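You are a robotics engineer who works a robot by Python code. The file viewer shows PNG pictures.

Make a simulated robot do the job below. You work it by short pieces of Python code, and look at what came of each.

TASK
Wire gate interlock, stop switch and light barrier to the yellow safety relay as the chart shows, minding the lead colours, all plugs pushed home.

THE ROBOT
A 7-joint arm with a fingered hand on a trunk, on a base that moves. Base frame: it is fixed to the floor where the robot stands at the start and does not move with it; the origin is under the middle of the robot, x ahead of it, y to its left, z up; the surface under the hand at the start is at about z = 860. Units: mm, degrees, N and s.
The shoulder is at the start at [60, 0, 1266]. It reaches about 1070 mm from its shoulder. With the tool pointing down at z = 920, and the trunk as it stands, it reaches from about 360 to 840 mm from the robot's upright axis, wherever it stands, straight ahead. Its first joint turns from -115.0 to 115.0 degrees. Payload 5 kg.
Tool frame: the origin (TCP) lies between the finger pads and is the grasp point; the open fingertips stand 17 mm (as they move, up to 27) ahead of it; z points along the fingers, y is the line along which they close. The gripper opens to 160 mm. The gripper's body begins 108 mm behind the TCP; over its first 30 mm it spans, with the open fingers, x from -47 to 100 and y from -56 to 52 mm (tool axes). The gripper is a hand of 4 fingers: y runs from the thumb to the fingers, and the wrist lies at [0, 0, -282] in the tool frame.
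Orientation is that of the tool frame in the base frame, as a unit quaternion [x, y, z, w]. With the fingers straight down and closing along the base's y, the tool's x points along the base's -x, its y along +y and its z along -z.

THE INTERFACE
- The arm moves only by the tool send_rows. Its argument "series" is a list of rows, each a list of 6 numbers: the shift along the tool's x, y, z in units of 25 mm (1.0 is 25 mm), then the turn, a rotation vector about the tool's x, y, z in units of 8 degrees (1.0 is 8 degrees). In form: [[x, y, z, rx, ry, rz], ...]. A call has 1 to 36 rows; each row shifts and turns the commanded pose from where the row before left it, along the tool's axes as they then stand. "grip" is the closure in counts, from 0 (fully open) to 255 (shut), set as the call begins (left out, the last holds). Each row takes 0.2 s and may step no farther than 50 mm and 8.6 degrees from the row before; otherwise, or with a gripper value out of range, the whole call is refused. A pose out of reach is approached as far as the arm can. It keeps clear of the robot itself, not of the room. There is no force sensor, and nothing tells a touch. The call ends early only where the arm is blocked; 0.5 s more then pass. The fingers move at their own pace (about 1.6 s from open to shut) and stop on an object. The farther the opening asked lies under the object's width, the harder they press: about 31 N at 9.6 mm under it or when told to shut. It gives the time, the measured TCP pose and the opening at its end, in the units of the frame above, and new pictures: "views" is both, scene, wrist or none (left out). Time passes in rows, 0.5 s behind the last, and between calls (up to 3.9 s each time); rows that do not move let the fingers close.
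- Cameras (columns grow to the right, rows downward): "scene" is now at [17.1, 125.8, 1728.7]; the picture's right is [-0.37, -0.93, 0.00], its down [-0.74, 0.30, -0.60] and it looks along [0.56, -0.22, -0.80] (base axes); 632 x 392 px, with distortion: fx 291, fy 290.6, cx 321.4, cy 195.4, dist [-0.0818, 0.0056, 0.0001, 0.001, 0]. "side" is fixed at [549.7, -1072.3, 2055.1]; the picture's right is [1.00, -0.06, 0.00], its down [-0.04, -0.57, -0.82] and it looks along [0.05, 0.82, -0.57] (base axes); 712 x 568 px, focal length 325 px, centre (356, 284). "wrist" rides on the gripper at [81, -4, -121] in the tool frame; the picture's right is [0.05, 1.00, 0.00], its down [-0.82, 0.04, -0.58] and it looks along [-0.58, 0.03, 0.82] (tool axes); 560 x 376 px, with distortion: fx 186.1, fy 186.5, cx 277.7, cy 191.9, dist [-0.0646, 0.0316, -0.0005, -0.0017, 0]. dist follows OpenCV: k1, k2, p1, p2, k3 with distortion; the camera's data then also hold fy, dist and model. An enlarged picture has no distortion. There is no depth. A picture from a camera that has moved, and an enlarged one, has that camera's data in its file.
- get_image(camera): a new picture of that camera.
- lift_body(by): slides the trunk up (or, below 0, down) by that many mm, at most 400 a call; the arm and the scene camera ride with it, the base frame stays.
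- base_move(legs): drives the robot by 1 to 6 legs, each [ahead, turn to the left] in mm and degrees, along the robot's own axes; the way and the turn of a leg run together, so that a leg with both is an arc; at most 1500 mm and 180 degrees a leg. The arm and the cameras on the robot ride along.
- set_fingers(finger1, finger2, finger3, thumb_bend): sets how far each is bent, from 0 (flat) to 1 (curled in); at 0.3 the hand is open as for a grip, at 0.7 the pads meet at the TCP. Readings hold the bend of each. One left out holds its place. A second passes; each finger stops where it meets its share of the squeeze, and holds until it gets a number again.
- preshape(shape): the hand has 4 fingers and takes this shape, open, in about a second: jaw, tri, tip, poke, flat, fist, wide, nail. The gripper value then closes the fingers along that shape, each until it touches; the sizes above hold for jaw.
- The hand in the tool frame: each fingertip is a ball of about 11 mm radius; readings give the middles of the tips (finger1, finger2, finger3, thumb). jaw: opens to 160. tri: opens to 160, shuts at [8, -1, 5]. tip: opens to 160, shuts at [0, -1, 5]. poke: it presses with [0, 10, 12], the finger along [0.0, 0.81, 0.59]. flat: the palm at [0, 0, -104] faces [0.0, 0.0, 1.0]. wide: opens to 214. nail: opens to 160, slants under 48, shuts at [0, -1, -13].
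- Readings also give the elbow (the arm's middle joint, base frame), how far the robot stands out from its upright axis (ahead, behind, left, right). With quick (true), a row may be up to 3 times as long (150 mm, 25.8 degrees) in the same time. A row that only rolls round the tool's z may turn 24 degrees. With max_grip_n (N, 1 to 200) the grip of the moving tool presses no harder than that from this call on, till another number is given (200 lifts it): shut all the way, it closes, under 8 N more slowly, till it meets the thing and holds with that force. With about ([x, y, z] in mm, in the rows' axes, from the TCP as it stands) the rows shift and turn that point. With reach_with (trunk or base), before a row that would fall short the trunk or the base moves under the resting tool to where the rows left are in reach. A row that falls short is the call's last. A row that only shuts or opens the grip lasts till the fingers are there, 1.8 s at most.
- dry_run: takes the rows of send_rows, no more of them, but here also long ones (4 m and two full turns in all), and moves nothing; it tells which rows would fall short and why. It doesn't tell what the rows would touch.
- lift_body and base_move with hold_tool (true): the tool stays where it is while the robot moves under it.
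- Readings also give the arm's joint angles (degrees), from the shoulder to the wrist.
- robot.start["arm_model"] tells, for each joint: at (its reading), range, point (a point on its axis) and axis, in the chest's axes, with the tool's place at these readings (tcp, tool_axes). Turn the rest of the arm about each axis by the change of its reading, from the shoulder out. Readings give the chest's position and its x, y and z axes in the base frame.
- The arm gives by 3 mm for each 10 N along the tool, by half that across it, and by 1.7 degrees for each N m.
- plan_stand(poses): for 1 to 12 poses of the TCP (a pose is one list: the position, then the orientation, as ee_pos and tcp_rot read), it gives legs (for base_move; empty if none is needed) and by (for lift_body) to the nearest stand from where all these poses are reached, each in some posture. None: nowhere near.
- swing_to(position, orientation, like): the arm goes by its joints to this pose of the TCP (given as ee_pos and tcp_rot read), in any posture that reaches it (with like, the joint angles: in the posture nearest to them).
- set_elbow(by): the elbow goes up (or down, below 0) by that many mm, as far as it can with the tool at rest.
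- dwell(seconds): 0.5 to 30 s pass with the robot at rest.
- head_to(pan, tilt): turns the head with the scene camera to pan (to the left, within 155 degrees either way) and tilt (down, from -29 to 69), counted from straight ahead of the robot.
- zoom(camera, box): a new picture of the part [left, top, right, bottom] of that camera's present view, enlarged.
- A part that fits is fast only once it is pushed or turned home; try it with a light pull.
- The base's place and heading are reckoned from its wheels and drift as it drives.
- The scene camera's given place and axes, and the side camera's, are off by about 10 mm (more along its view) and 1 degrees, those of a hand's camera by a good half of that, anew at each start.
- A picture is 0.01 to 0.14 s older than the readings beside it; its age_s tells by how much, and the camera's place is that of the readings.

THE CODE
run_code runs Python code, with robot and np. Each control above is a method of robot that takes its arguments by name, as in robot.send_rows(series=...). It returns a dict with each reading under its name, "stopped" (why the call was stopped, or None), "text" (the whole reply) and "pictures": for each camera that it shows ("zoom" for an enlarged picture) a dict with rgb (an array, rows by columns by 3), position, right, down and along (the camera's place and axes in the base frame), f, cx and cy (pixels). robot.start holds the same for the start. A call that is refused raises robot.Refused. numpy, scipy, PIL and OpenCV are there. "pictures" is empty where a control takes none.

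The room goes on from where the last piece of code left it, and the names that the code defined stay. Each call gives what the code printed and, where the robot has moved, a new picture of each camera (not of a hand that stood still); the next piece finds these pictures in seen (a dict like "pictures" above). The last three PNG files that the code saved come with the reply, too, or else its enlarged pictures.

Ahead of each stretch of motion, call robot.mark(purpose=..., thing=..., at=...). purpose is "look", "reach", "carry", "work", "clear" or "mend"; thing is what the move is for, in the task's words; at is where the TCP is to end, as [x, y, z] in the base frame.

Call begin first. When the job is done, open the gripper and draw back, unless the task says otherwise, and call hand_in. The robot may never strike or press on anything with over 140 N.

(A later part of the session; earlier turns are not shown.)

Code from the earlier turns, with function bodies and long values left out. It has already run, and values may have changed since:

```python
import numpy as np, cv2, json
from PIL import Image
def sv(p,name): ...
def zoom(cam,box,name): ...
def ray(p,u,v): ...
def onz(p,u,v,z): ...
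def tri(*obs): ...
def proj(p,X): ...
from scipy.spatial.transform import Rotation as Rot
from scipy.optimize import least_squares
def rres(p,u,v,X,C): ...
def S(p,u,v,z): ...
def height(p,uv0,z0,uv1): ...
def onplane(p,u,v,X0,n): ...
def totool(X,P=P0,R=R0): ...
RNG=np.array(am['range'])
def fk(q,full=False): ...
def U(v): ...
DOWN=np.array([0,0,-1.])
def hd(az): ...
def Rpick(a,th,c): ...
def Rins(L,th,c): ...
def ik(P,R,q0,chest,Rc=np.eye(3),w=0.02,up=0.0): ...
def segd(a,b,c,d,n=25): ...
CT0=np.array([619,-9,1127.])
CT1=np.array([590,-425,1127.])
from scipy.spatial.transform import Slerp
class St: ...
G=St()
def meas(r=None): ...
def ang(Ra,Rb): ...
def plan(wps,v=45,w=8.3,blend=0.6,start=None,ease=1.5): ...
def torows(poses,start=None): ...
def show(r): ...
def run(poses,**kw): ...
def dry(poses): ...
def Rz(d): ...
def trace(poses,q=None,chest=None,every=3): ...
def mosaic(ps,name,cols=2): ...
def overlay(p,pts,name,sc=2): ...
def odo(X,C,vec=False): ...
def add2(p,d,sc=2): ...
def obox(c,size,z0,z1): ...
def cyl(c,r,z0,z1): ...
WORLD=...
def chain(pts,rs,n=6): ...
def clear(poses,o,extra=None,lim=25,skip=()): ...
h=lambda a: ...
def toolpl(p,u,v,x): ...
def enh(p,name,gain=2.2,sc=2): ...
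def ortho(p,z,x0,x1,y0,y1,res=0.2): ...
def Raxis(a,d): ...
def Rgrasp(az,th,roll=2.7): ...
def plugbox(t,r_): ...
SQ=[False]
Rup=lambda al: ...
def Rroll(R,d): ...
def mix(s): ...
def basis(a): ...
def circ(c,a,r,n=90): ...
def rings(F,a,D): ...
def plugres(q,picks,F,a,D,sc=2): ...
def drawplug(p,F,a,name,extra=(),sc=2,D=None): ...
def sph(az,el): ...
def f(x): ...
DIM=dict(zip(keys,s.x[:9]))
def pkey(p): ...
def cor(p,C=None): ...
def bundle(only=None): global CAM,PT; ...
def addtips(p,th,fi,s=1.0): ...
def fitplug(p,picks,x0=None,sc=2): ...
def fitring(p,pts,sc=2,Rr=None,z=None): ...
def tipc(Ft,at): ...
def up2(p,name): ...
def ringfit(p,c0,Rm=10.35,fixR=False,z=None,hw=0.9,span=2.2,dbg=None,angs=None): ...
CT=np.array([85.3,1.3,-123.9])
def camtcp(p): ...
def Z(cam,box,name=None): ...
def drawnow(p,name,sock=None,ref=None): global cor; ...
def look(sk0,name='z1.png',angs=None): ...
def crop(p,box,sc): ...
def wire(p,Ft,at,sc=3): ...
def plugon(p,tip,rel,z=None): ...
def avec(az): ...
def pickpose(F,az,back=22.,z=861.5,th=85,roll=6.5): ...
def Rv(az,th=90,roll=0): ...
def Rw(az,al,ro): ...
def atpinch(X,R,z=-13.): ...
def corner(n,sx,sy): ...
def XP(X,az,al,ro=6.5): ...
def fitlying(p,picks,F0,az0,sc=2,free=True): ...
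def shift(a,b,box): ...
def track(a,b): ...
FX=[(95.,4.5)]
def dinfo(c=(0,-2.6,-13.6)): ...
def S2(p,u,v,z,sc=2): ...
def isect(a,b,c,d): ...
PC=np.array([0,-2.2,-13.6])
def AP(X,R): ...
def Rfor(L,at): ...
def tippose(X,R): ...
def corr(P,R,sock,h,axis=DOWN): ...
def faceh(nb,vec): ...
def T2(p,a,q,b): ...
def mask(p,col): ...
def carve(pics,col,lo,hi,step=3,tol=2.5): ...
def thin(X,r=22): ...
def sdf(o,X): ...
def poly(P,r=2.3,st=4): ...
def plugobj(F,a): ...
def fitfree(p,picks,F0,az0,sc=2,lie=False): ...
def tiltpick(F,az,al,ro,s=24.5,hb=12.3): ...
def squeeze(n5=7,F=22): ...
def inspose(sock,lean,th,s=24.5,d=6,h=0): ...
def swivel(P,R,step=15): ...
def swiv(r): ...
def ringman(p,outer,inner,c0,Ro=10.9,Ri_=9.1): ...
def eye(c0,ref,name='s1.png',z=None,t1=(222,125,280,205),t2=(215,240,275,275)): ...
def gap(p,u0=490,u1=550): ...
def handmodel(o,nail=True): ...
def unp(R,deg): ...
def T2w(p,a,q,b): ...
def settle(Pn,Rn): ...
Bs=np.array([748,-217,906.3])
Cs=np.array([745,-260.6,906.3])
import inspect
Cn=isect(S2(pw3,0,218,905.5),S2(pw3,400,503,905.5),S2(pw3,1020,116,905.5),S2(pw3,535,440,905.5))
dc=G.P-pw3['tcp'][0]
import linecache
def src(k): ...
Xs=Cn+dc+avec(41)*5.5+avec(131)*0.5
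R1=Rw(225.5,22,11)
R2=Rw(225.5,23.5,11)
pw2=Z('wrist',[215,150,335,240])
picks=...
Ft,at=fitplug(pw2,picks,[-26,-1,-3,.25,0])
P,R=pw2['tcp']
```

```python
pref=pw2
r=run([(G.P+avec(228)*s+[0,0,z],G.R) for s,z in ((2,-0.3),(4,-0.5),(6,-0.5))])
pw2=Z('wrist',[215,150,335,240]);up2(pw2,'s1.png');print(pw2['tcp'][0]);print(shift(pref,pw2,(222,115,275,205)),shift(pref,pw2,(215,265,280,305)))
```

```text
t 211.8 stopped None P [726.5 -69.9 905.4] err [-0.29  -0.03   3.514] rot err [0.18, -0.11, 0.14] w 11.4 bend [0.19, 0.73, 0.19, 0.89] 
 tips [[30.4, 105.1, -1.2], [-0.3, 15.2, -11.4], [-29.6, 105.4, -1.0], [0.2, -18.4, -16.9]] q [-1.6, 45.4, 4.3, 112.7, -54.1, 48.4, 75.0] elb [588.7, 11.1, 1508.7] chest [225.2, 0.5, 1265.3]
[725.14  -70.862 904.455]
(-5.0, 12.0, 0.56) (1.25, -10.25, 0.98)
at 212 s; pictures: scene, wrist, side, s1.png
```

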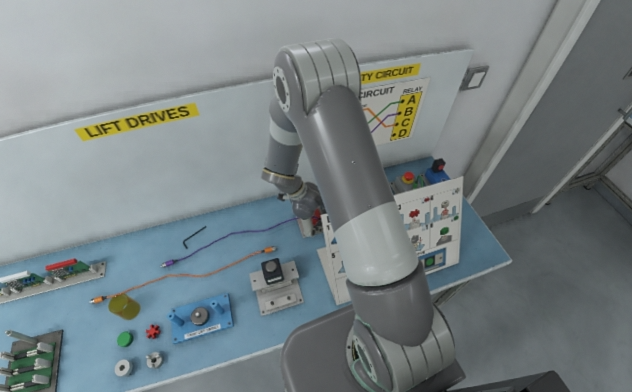

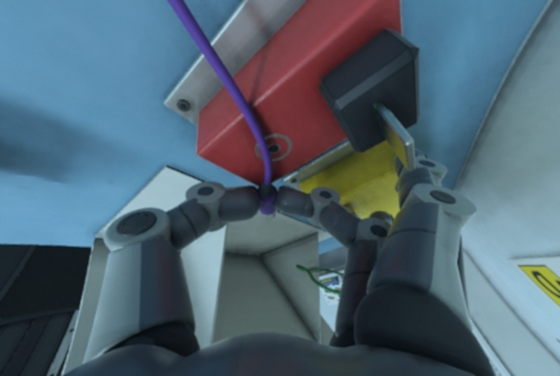

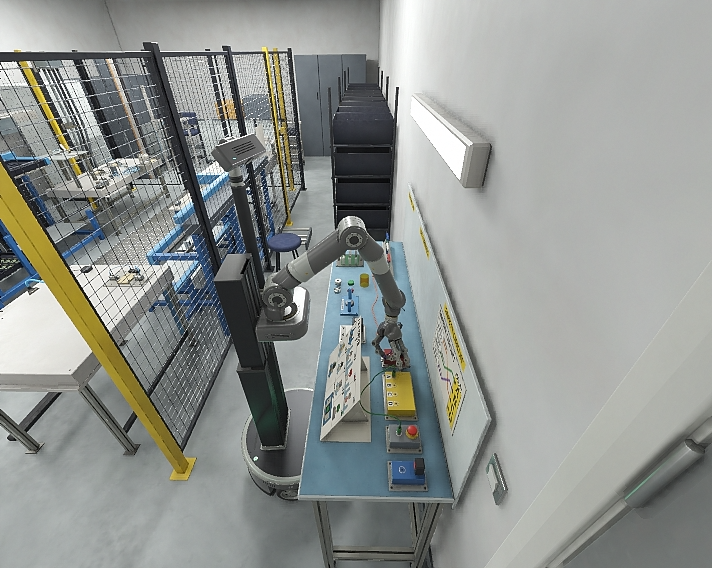

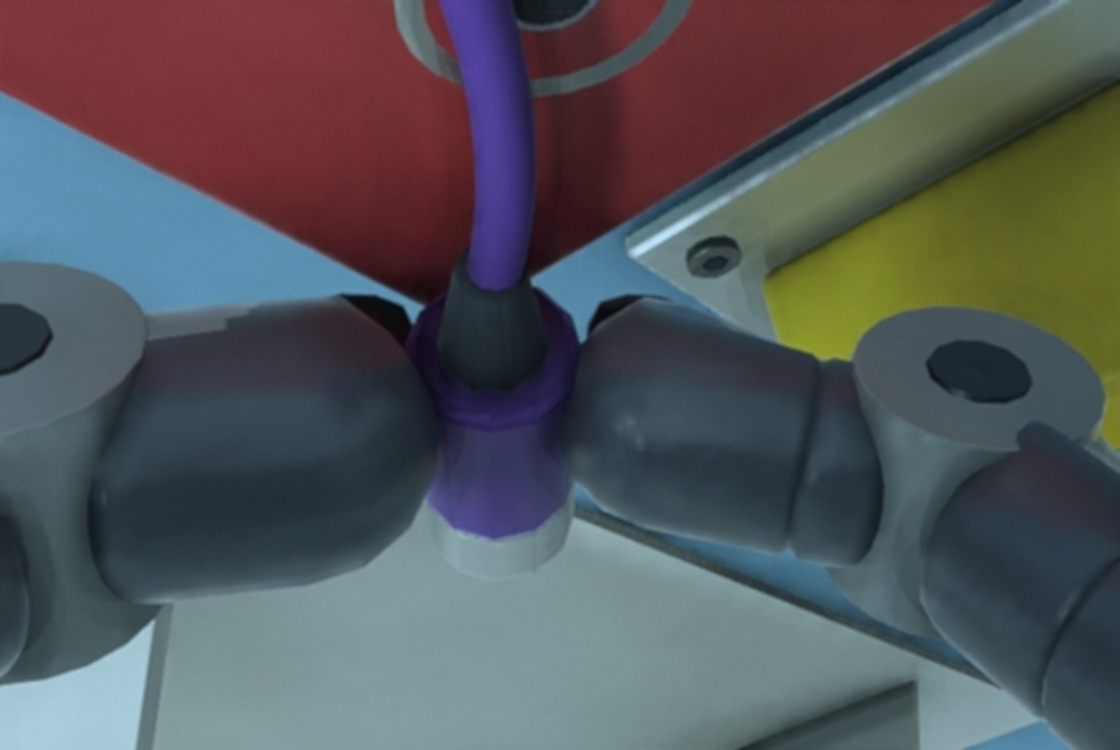

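```python
picks=dict(sil=[(412,355),(579,345),(427,505),(574,495)],junc=[(432,505),(462,533),(497,540),(535,532),(563,503)],front=[(434,546),(462,572),(503,578),(540,568),(567,535)],back=[(442,410),(470,426),(515,428),(560,408)],rel=[(497,292),(467,277),(529,275)],rel0=[(497,391),(450,370),(538,366)])
Ft,at=fitplug(pw2,picks,[-26,-1,2,.4,0]);dinfo((0,-1.6,-14.1));drawnow(pw2,'s1.png')
e=[S2(pw2,*x,905.5) for x in[(1,93),(420,302),(990,0),(535,272)]];c=isect(*e)
P,R=pw2['tcp'];print('corner',c,'pinch',P+R@PC,'along',(P+R@PC-c)@avec(43),'lat',(P+R@PC-c)@avec(133),'axis',(R@at).round(3).tolist())
print('rear edge low',P+R@(Ft-at*DIM['Lb'])-[0,0,7.87])
FX[0]=(94.5,4.5)
for a in(-70,-74,-78,-82):
    R_=Rfor(hd(a),at);print(a,end=' ');clear([tippose(Bs-[0,0,10],R_)],14,lim=16)
```

```text
F tool [-26.199   0.003   4.501] axis [-0.919, 0.012, 0.393] theta 66.9 at x=0 [ 0.    -0.35  -6.699] rms 0.20
s -31.4 d [2.7 1.2 6.3]
corner [726.25  -62.916 905.5  ] pinch [725.64  -63.823 916.287] along -1.0644199897383815 lat -0.2466835595609517 axis [-0.691, -0.723, 0.005]
rear edge low [729.388 -64.247 902.527]
-70 [(('f3', 'relay'), (3.9, 0)), (('block', 'relay'), (15.2, 0))]
-74 [(('f3', 'relay'), (5.8, 0))]
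-78 [(('f3', 'relay'), (7.3, 0))]
-82 [(('f3', 'relay'), (6.3, 0))]
at 212 s; pictures: s1.png
```

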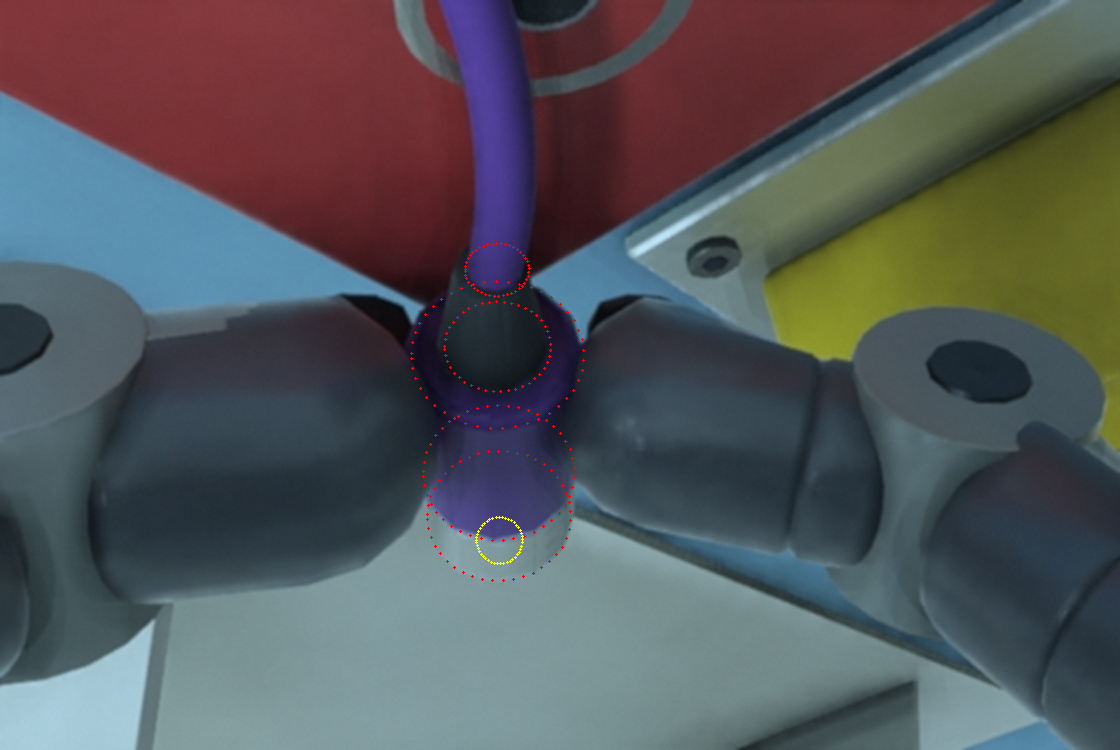

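```python
vd=U(Ft-CT);Ft=Ft-vd*2.0;dinfo((0,-1.6,-14.1))
def plugclear(poses,lim=25,skip=()):
    res={}
    for i,(P,R) in enumerate(poses):
        X=np.array([P+R@(Ft+at*s) for s in(7,0,-10,-20,-30,-45)]);rr=np.array([2.6,8,8,8,8,3])
        for wn,ob in WORLD.items():
            if wn in skip: continue
            d=(sdf(ob,X)-rr).min()
            if d<lim and (wn not in res or d<res[wn][0]): res[wn]=(round(float(d),1),i)
    print('plug',sorted(res.items(),key=lambda t:t[1][0]))
Ri=Rfor(hd(-78),at);sl=Slerp([0,1],Rot.from_matrix([G.R,Ri]));print(ang(G.R,Ri))
W14=[(G.P+[0,0,45.],G.R),AP([752,-92,1012],sl(.25).as_matrix()),AP([768,-175,1045],sl(.6).as_matrix()),AP([756,-220,1015],sl(.95).as_matrix()),tippose(Bs+[2,0,40],Ri),tippose(Bs+[1.5,2,11],Ri)]
p14=plan(W14,v=28,w=8.3,blend=0.7,ease=1.5);print(len(p14));clear(p14[1:],14,lim=22);plugclear(p14[1:]);q=trace(p14,every=3);dry(p14)
```

```text
s -29.6 d [2.3 1.3 5.4]
106.42286691264115
17
[(('f3', 'gcab'), (12.1, 0)), (('f3', 'relay'), (13.6, 15)), (('f3', 'plugA'), (17.7, 0))]
plug [('relay', (12.0, 15)), ('gcab', (13.7, 6))]
0 [727. -70. 911.] [ -2.  45.   4. 113. -54.  49.  74.] e0.0 elb [ 585.   11. 1512.] card 145
3 [743. -84. 977.] [  7.  33.   4. 117. -34.  42.  44.] e0.0 elb [ 525.  -26. 1570.] card 137
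6 [ 760. -121. 1011.] [ 22.  31.   2. 112.   0.  47. -14.] e0.0 elb [ 500.  -84. 1578.] card 148
9 [ 769. -168. 1029.] [ 33.  40.  -1.  98.  10.  74. -58.] e0.0 elb [ 520. -151. 1536.] card 162
12 [ 761. -195. 1016.] [ 40.  57.  -1.  80.   2. 105. -88.] e0.0 elb [ 550. -220. 1445.] card 171
15 [ 749. -209.  960.] [  43.   75.   -0.   61.  -10.  129. -109.] e0.0 elb [ 568. -259. 1326.] card 127
16 [ 749. -208.  951.] [  43.   76.   -0.   60.  -10.  128. -109.] e0.0 elb [ 569. -260. 1319.] card 122
17 every row is in reach
fingertips at the last pose, as now bent (base frame): [[850.0, -183.0, 977.0], [764.0, -217.0, 955.0], [853.0, -206.0, 922.0], [732.0, -227.0, 958.0]]
at 212 s; pictures: scene, wrist, side
```

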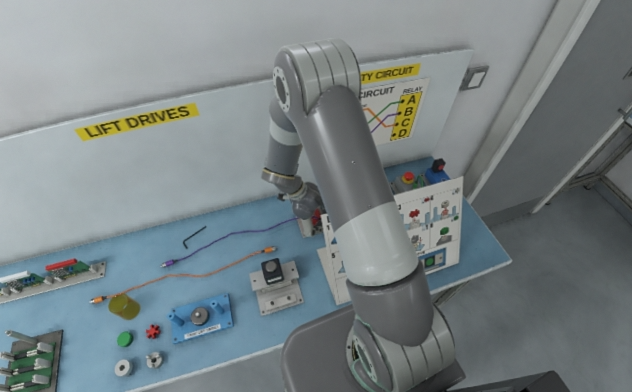

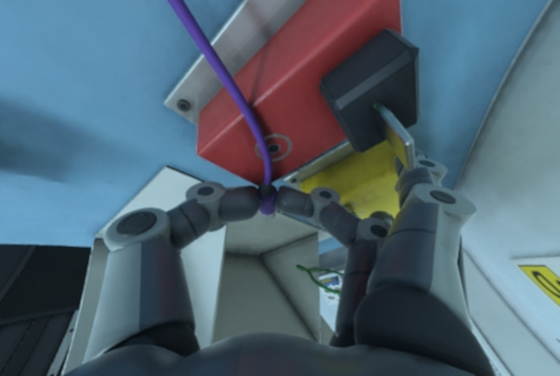

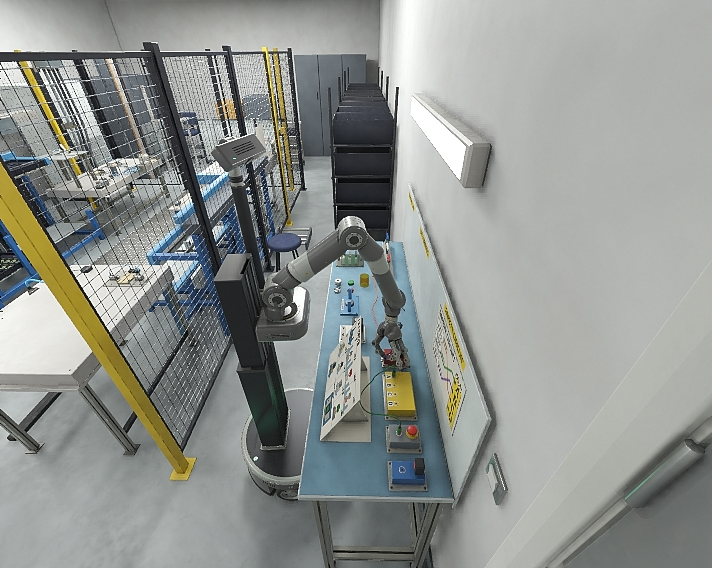

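```python
pref=pw2
r=run([(G.P+avec(226)*s+[0,0,z],G.R) for s,z in ((1.8,0.2),(1.8,0.2))])
r=run([(G.P,G.R)]*2,grip=255,max_grip_n=22)
pw2=Z('wrist',[215,150,335,240]);up2(pw2,'s1.png');print(pw2['tcp'][0]);print(shift(pref,pw2,(222,125,275,205)),shift(pref,pw2,(215,255,280,295)))
```

```text
t 212.2 stopped None P [726.  -70.1 905.4] err [0.46  1.065 3.314] rot err [0.1, -0.27, 0.08] w 11.4 bend [0.19, 0.73, 0.19, 0.88] 
 tips [[30.4, 105.1, -1.2], [-0.3, 15.2, -11.4], [-29.6, 105.4, -1.0], [0.2, -18.4, -16.9]] q [-1.7, 45.3, 4.2, 113.0, -54.2, 48.2, 75.2] elb [588.9, 10.7, 1509.1] chest [225.3, 0.6, 1265.3]
t 213.1 stopped None P [724.5 -69.9 904.9] err [-1.04   1.265  2.814] rot err [0.07, -0.15, 0.16] w 11.4 bend [0.25, 0.73, 0.25, 0.88] 
 tips [[30.3, 98.1, 2.5], [-0.1, 14.0, -12.3], [-29.5, 97.6, 3.1], [0.1, -17.5, -16.2]] q [-1.7, 45.3, 4.1, 113.1, -54.2, 48.2, 75.2] elb [588.9, 10.7, 1509.1] chest [225.2, 0.6, 1265.3]
[724.613 -72.487 903.918]
(-2.5, -1.75, 0.94) (2.25, 0.0, 0.99)
at 213 s; pictures: scene, wrist, side, s1.png
```

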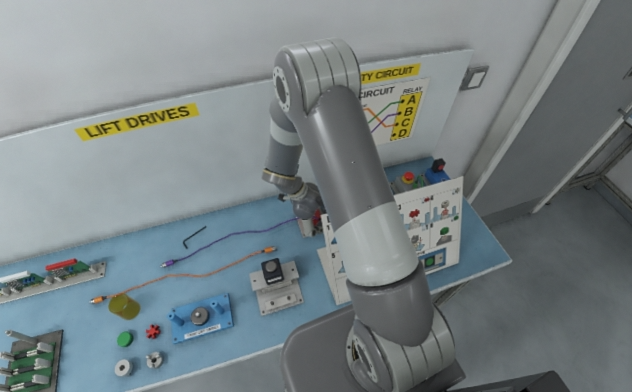

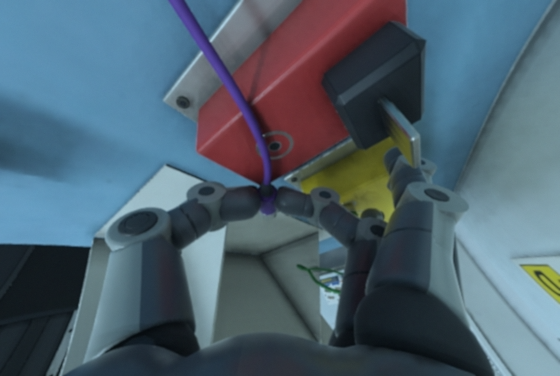

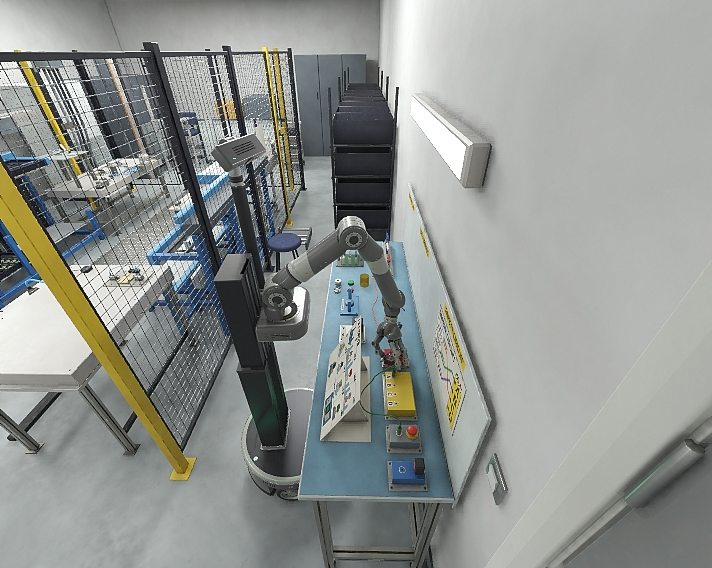

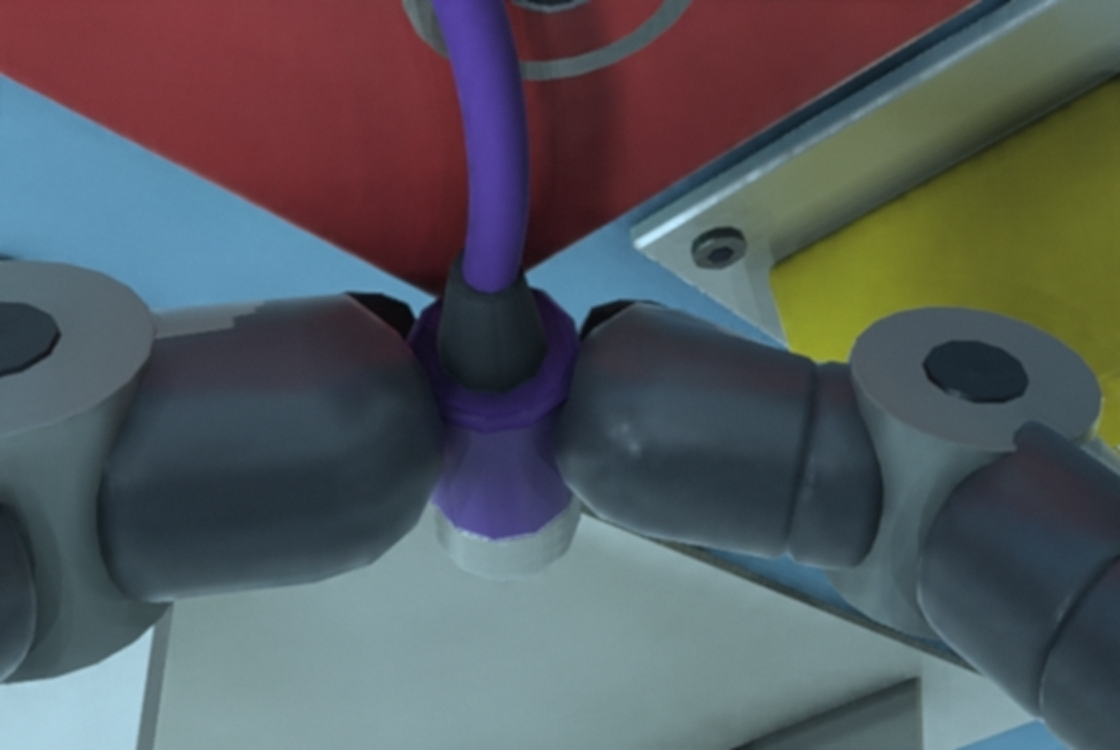

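```python
W14=[(G.P+[-1,-2,45.],G.R),AP([752,-92,1012],sl(.25).as_matrix()),AP([770,-175,1047],sl(.6).as_matrix()),AP([758,-222,1015],sl(.95).as_matrix()),tippose(Bs+[2,0,40],Ri),tippose(Bs+[1.5,2,12],Ri)]
p14=plan(W14,v=27,w=8.3,blend=0.7,ease=1.7);print(len(p14));clear(p14,14,lim=18);plugclear(p14[1:])
robot.mark(purpose='carry',thing='purple plug to relay socket B',at=[float(a) for a in tippose(Bs-[0,0,9.4],Ri)[0]])
pref=pw2
r=run(p14);swiv(r)
pw2=Z('wrist',[215,150,335,240]);up2(pw2,'s1.png');print(pw2['tcp'][0]);print(shift(pref,pw2,(222,135,275,205)),shift(pref,pw2,(218,250,280,285)))
pd=Z('side',[355,345,445,445],'s2.png')
```

```text
18
[(('thumb', 'redbox'), (4.1, 0)), (('f3', 'plugA'), (5.5, 0)), (('f3', 'gcab'), (8.9, 1)), (('f2', 'redbox'), (10.8, 0)), (('f3', 'relay'), (14.2, 17)), (('f1', 'key'), (16.2, 0)), (('f1', 'relay'), (17.8, 0))]
plug [('relay', (13.0, 16)), ('gcab', (15.5, 6))]
t 217.2 stopped None P [ 748.  -209.4  950. ] err [-0.725 -1.395 -1.734] rot err [-0.2, 0.22, -0.01] w 8.4 bend [0.27, 0.73, 0.27, 0.58] 
 tips [[30.8, 94.4, 4.1], [0.0, 12.9, -11.9], [-29.6, 95.8, 4.0], [-0.1, -17.3, -14.6]] q [63.8, 84.1, 42.8, 60.6, -39.7, 117.2, -81.3] elb [479.0, -334.1, 1276.2] chest [226.1, -0.5, 1263.7]
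swivel -44 forearm-card 58
[ 746.501 -209.571  949.413]
(-3.0, -4.25, 0.55) (-7.0, -1.75, 0.95)
at 217 s; pictures: scene, wrist, side, s1.png, s2.png
```

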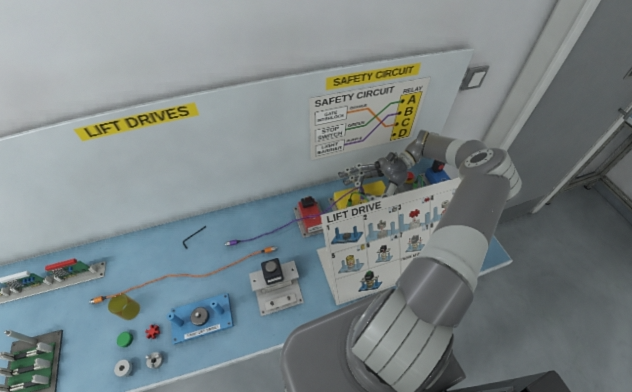

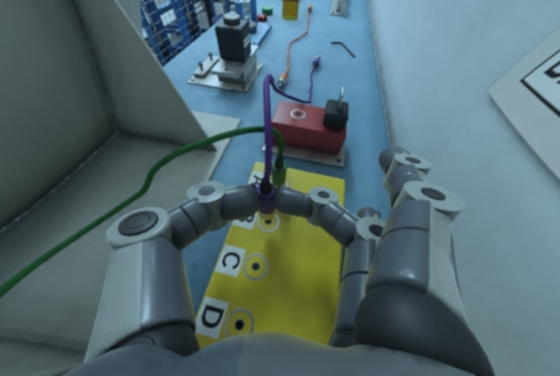

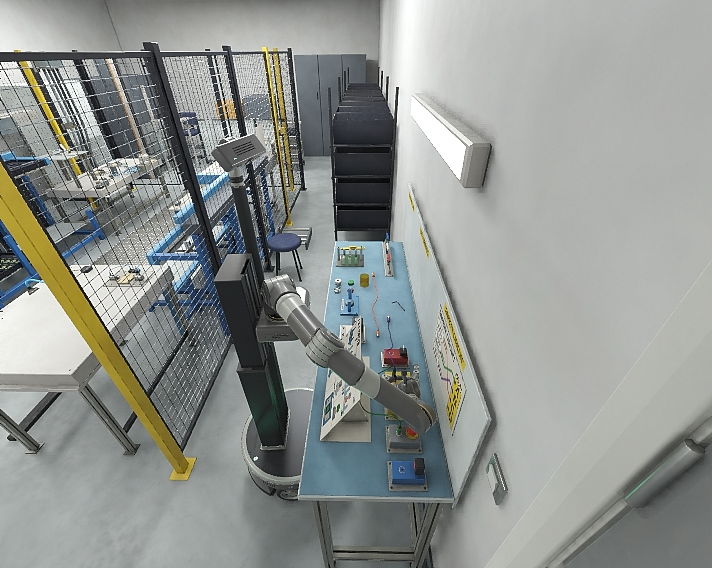

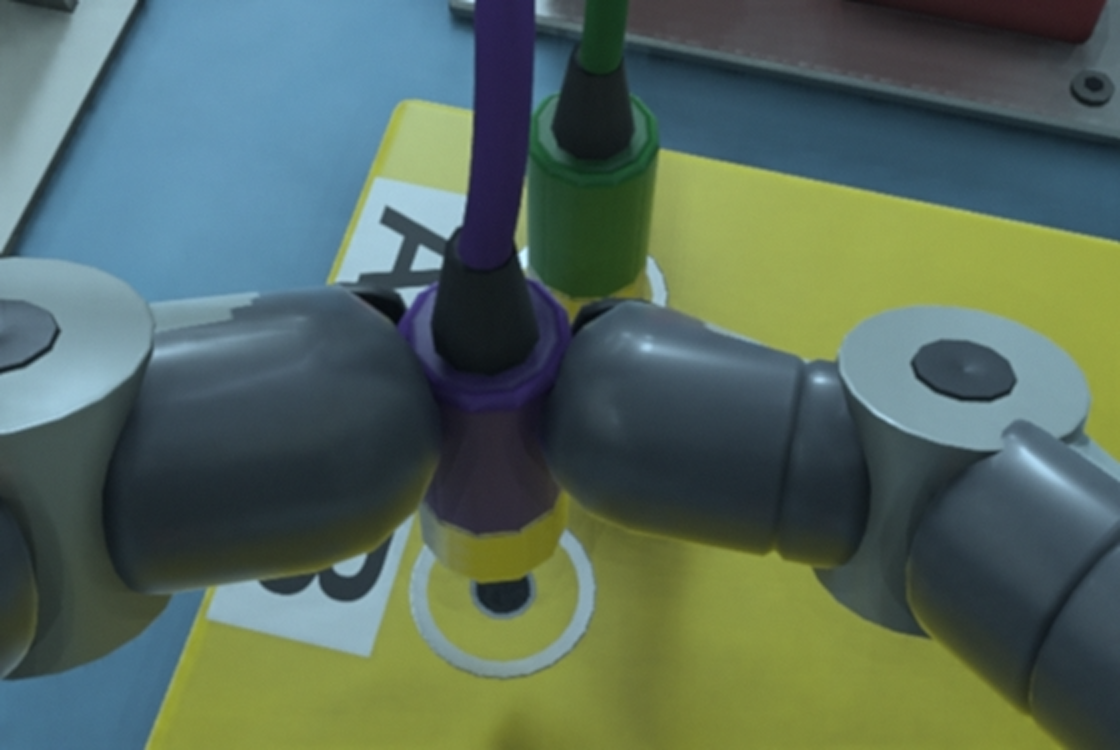

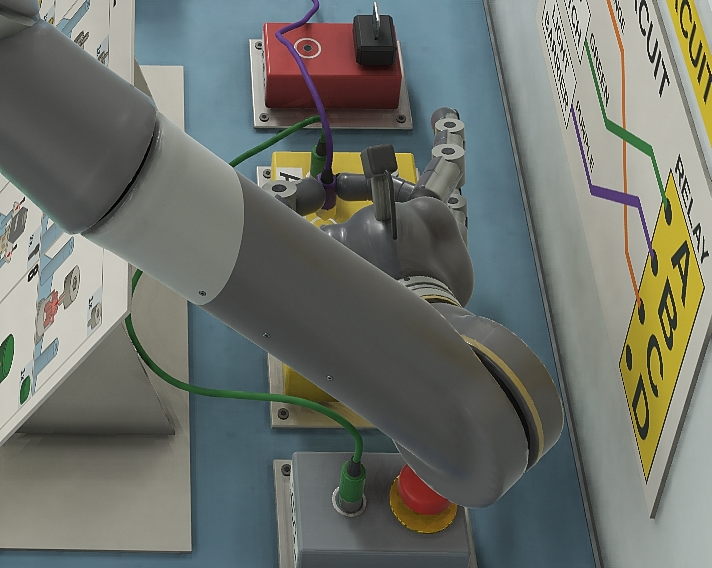

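```python
am=robot.start['arm_model'];print(am)
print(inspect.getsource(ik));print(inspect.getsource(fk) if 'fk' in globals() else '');print(CT0,CT1)
pc=Z('scene',[400,130,520,220],'s1.png')
pd=Z('side',[330,350,400,410],'s2.png')
```

```text
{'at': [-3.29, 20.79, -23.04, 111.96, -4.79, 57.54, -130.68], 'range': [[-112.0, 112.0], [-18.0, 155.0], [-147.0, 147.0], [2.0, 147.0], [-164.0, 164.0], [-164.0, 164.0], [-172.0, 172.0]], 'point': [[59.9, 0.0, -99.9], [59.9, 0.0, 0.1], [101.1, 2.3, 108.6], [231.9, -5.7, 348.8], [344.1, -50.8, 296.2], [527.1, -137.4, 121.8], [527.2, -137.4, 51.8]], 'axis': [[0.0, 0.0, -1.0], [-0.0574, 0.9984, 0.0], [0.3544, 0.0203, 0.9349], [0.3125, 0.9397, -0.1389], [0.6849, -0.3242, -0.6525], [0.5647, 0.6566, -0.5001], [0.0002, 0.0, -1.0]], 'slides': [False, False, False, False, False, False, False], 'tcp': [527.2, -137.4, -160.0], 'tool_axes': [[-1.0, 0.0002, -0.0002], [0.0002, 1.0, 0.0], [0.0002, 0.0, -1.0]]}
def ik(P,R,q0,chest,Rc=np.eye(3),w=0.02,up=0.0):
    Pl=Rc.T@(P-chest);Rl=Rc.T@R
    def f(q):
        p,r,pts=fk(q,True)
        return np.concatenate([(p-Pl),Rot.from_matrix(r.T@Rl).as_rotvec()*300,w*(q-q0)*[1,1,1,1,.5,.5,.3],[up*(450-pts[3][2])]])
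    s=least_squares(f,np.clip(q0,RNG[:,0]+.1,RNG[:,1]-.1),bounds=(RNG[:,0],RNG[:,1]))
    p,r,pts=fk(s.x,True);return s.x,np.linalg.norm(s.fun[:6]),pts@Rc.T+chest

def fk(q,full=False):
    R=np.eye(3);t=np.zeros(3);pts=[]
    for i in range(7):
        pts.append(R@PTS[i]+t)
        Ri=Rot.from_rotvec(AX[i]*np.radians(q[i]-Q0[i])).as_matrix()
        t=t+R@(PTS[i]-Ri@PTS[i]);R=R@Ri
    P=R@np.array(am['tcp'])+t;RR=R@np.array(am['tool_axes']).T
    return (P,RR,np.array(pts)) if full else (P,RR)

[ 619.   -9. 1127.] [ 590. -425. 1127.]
at 217 s; pictures: s1.png, s2.png
```

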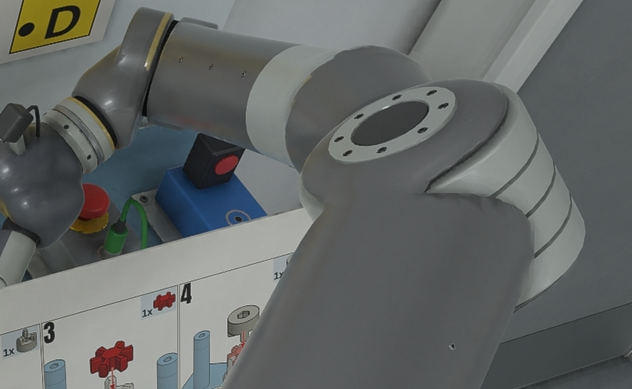

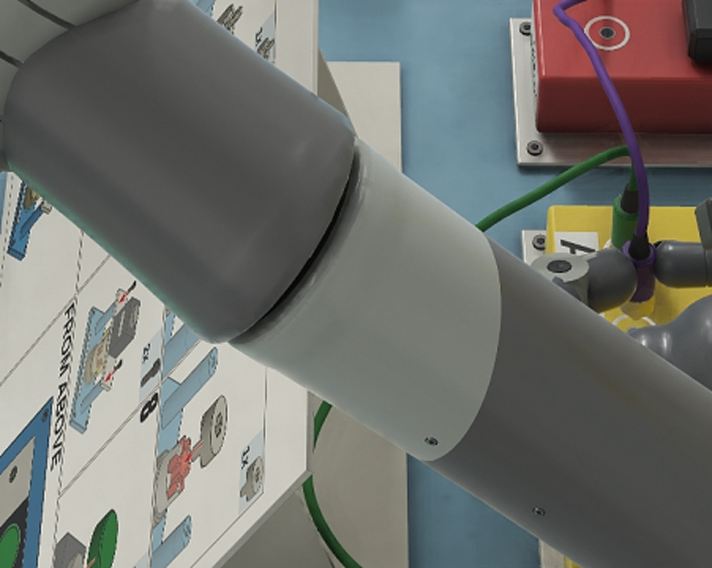

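```python
q=np.array(G.last['joint angles']);ch=np.array(G.last['chest position'])
_,_,pts=fk(q,True);pts=pts+ch;print(pts.round(0),'card',segd(pts[4],pts[5],CT0,CT1))
def ikz(P,R,ez,q0,ch):
    def f(q):
        p,r,pts=fk(q,True);return np.r_[p+ch-P,Rot.from_matrix(r.T@R).as_rotvec()*300,(pts[3][2]+ch[2]-ez)*.5]
    s=least_squares(f,q0,bounds=(RNG[:,0],RNG[:,1]));return s.x,np.linalg.norm(s.fun),fk(s.x,True)[2]+ch
for dz in(0,-22):
  for ez in(1250,1276,1300,1315,1330,1345):
    qq,e,pt=ikz(meas()[0]+[0,0,dz],G.R,ez,q,ch);print(dz,ez,qq.round(0),'e%.1f'%e,pt[3].round(0),'card %.0f'%segd(pt[4],pt[5],CT0,CT1))
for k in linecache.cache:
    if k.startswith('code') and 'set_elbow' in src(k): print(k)
```

```text
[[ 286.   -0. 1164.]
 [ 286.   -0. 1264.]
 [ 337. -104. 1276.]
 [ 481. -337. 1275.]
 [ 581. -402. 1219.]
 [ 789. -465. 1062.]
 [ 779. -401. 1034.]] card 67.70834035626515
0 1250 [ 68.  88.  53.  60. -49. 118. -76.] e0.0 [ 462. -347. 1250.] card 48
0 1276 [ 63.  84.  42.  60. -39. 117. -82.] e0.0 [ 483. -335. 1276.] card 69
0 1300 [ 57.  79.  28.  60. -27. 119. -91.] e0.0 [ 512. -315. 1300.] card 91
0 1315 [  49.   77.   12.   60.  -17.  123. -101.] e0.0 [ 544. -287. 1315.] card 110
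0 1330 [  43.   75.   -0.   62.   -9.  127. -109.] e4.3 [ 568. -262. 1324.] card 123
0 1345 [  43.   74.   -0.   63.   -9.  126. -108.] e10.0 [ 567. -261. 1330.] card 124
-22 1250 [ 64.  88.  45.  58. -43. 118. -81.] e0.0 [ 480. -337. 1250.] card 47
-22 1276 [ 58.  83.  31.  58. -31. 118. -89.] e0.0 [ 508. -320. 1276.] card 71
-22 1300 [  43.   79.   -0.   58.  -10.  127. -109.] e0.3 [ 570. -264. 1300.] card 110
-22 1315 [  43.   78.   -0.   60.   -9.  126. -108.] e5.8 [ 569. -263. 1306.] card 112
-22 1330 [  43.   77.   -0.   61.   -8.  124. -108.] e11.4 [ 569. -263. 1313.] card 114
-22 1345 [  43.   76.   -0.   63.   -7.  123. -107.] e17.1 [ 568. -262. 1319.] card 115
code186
at 217 s; pictures: none, as the robot has not moved
```

```python
def swiv(r):
    q=np.array(r['joint angles']);pts=fk(q,True)[2]+np.array(r['chest position']);print('elbow',r['elbow'],'forearm axis-card %.0f (radius 45)'%segd(pts[4],pts[5],CT0,CT1))
pref=pw2
r=robot.set_elbow(by=35);G.last=r;show(r);swiv(r)
pw2=Z('wrist',[215,150,335,240]);up2(pw2,'s1.png');print(pw2['tcp'][0]);print(shift(pref,pw2,(218,125,270,200)),shift(pref,pw2,(218,250,280,280)))
```

```text
t 218.4 stopped None P [ 748.9 -210.   952.5] err [ 0.175 -1.995  0.766] rot err [-0.03, 0.27, -0.08] w 8.4 bend [0.27, 0.73, 0.27, 0.58] 
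 tips [[30.8, 94.4, 4.1], [0.0, 12.9, -11.9], [-29.6, 95.8, 4.0], [-0.1, -17.3, -14.6]] q [55.0, 78.4, 23.6, 60.6, -24.1, 119.5, -92.8] elb [519.7, -308.6, 1308.0] chest [226.2, -0.5, 1263.9]
elbow [519.7, -308.6, 1308.0] forearm axis-card 97 (radius 45)
[ 746.789 -210.165  950.046]
(0.0, 0.75, 0.98) (-0.25, 0.0, 1.0)
at 218 s; pictures: scene, wrist, side, s1.png
```

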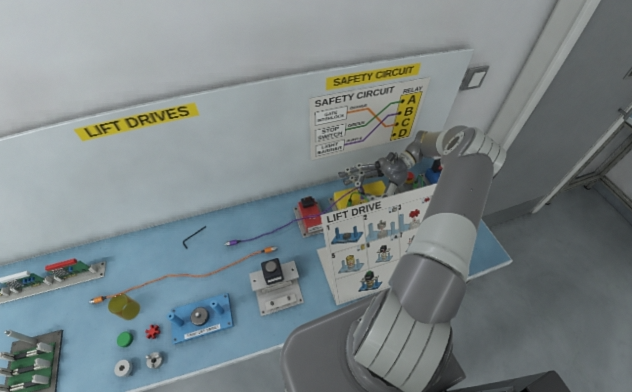

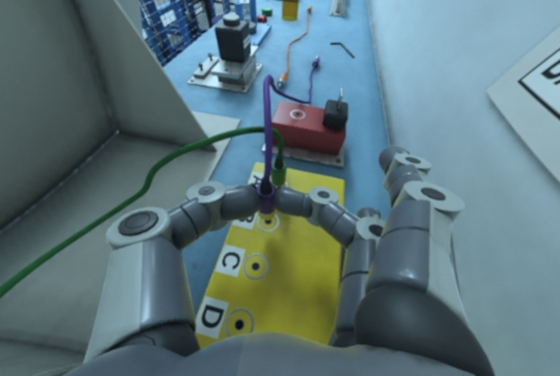

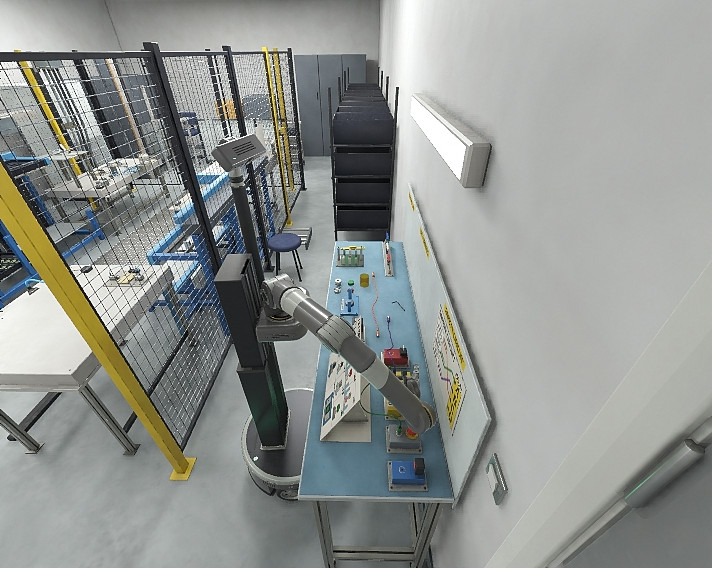

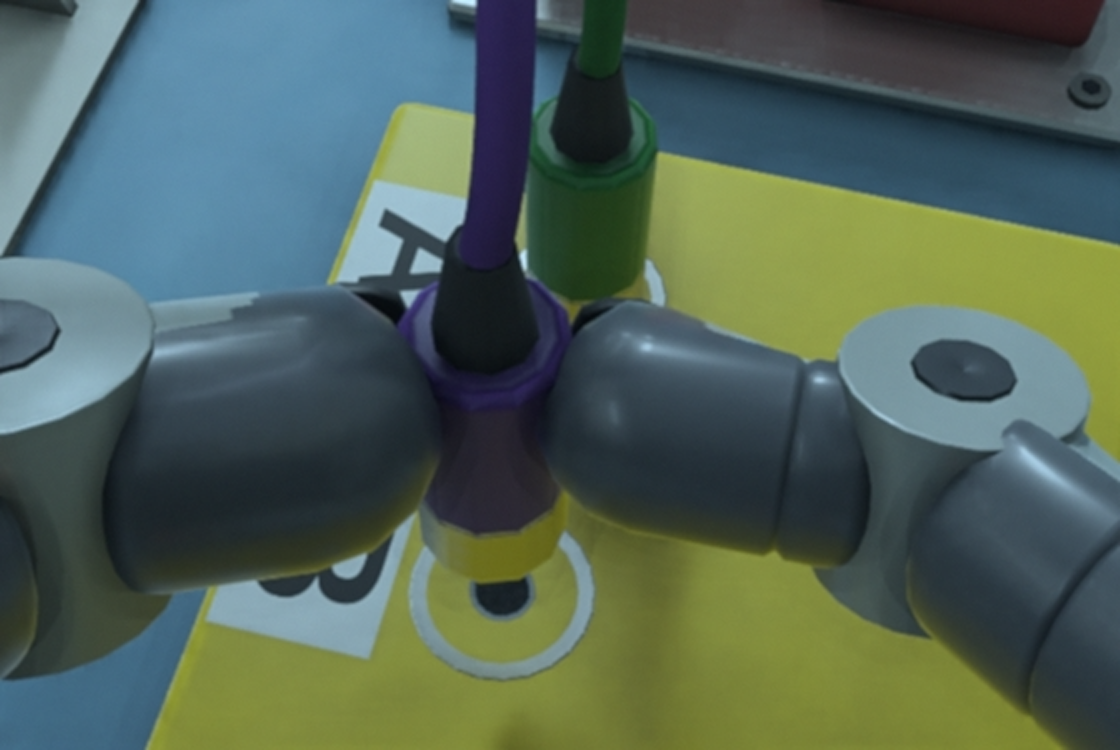

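```python
picks=dict(sil=[(399,335),(571,335),(420,510),(568,505)],junc=[(440,523),(477,535),(518,530),(548,510)],front=[(424,545),(445,570),(482,583),(520,578),(550,557)],back=[(435,392),(460,408),(500,410),(540,396)],rel=[(487,269),(456,252),(518,252)],rel0=[(487,374),(440,348),(533,350)])
Ft,at=fitplug(pw2,picks,[-26,-1,2,.4,0]);dinfo((0,-2.2,-13.3))
P,R=pw2['tcp'];cg,*i_=ringfit(pw2,Bs,Rm=10.0,fixR=True);print('B',cg,i_)
print('pin centre - socket',P+R@tipc(Ft,at)-cg,'axis',(R@at).round(3).tolist());drawnow(pw2,'s1.png',cg)
pw3=Z('wrist',[215,230,295,300]);print('C',ringfit(pw3,Cs,Rm=10.0,fixR=True))
pd=Z('side',[385,355,415,385],'s2.png')
ps=Z('scene',[340,165,400,205],'s3.png')
```

```text
F tool [-25.595  -0.735   3.106] axis [-0.941, 0.017, 0.337] theta 70.3 at x=0 [ 0.    -1.21  -6.064] rms 0.16
s -29.6 d [2.3 0.9 6.4]
B [ 747.664 -217.743  906.496] [10.0, 63, 0.047]
pin centre - socket [-0.897 -0.16  12.053] axis [0.009, -0.06, -0.998]
C (array([ 744.67 , -261.347,  906.393]), 10.0, 90, 0.045)
at 218 s; pictures: s1.png, s2.png, s3.png
```

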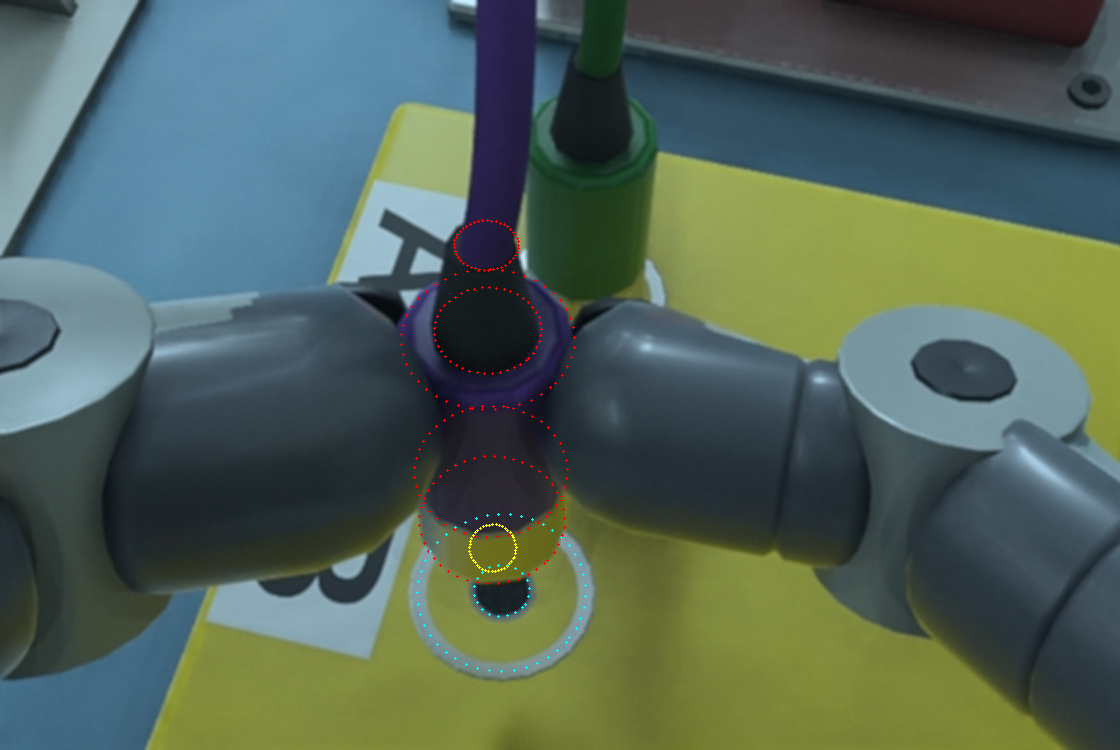

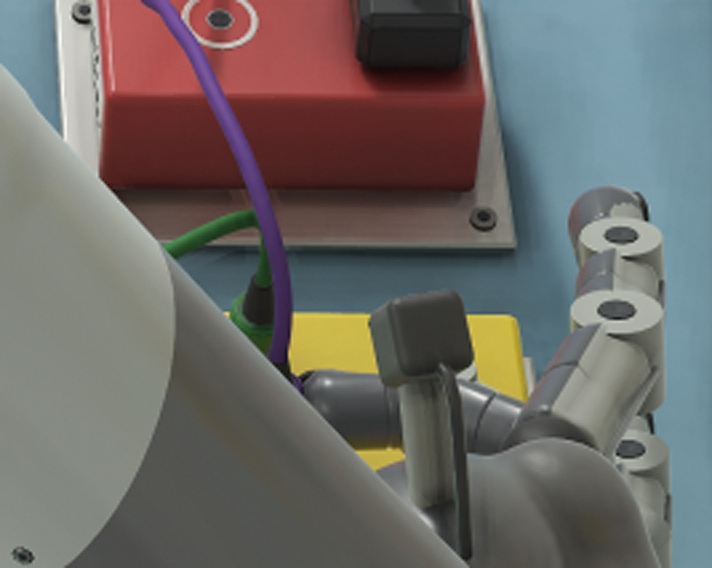

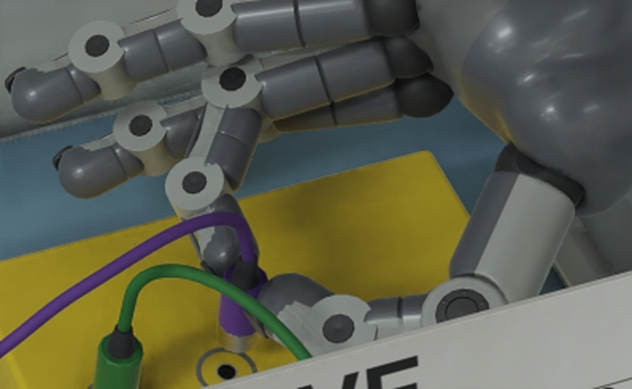

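```python
ps=Z('scene',[355,186,373,204]);q_=cor(ps)
cs_,*i_=(lambda:0,)[0](),
im=ps['rgb'].copy()
uvc=proj(q_,cg[None])[0];print('ring centre predicted',uvc,im.shape)
g=cv2.GaussianBlur(im.astype(float).mean(2),(0,0),3);x0,y0=uvc.round().astype(int);w=g[max(0,y0-50):y0+50,x0-50:x0+50];iy,ix=np.unravel_index(w.argmin(),w.shape);uo=np.array([ix+x0-50,iy+max(0,y0-50)]);print('hole seen',uo)
d=uo-uvc
for k,(c_,r_) in rings(P+R@Ft,R@at,DIM).items():
    for u,v in proj(q_,circ(c_,R@at,r_,40))+d: cv2.circle(im,(int(u),int(v)),1,(255,0,0),-1)
for u,v in proj(q_,circ(cg,DOWN,10,60))+d: cv2.circle(im,(int(u),int(v)),1,(0,255,255),-1)
u,v=proj(q_,(P+R@tipc(Ft,at))[None])[0]+d;cv2.circle(im,(int(u),int(v)),3,(0,255,0),-1)
Image.fromarray(cv2.resize(np.hstack([im,ps['rgb']]),None,fx=1.5,fy=1.5,interpolation=cv2.INTER_CUBIC)).save('s1.png')
for ax in([0,0,-1],[0,-0.025,-1]):
    Pq,Rq_=corr(P,R,cg,-9.4,axis=np.array(ax,float));clear([(Pq+(P-G.P),Rq_)],14,lim=16)
```

```text
ring centre predicted [279.586 295.225] (389, 632, 3)
hole seen [277 300]
[(('f3', 'relay'), (5.9, 0)), (('block', 'relay'), (10.8, 0))]
[(('f3', 'relay'), (6.5, 0)), (('block', 'relay'), (13.0, 0))]
at 218 s; pictures: s1.png
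```

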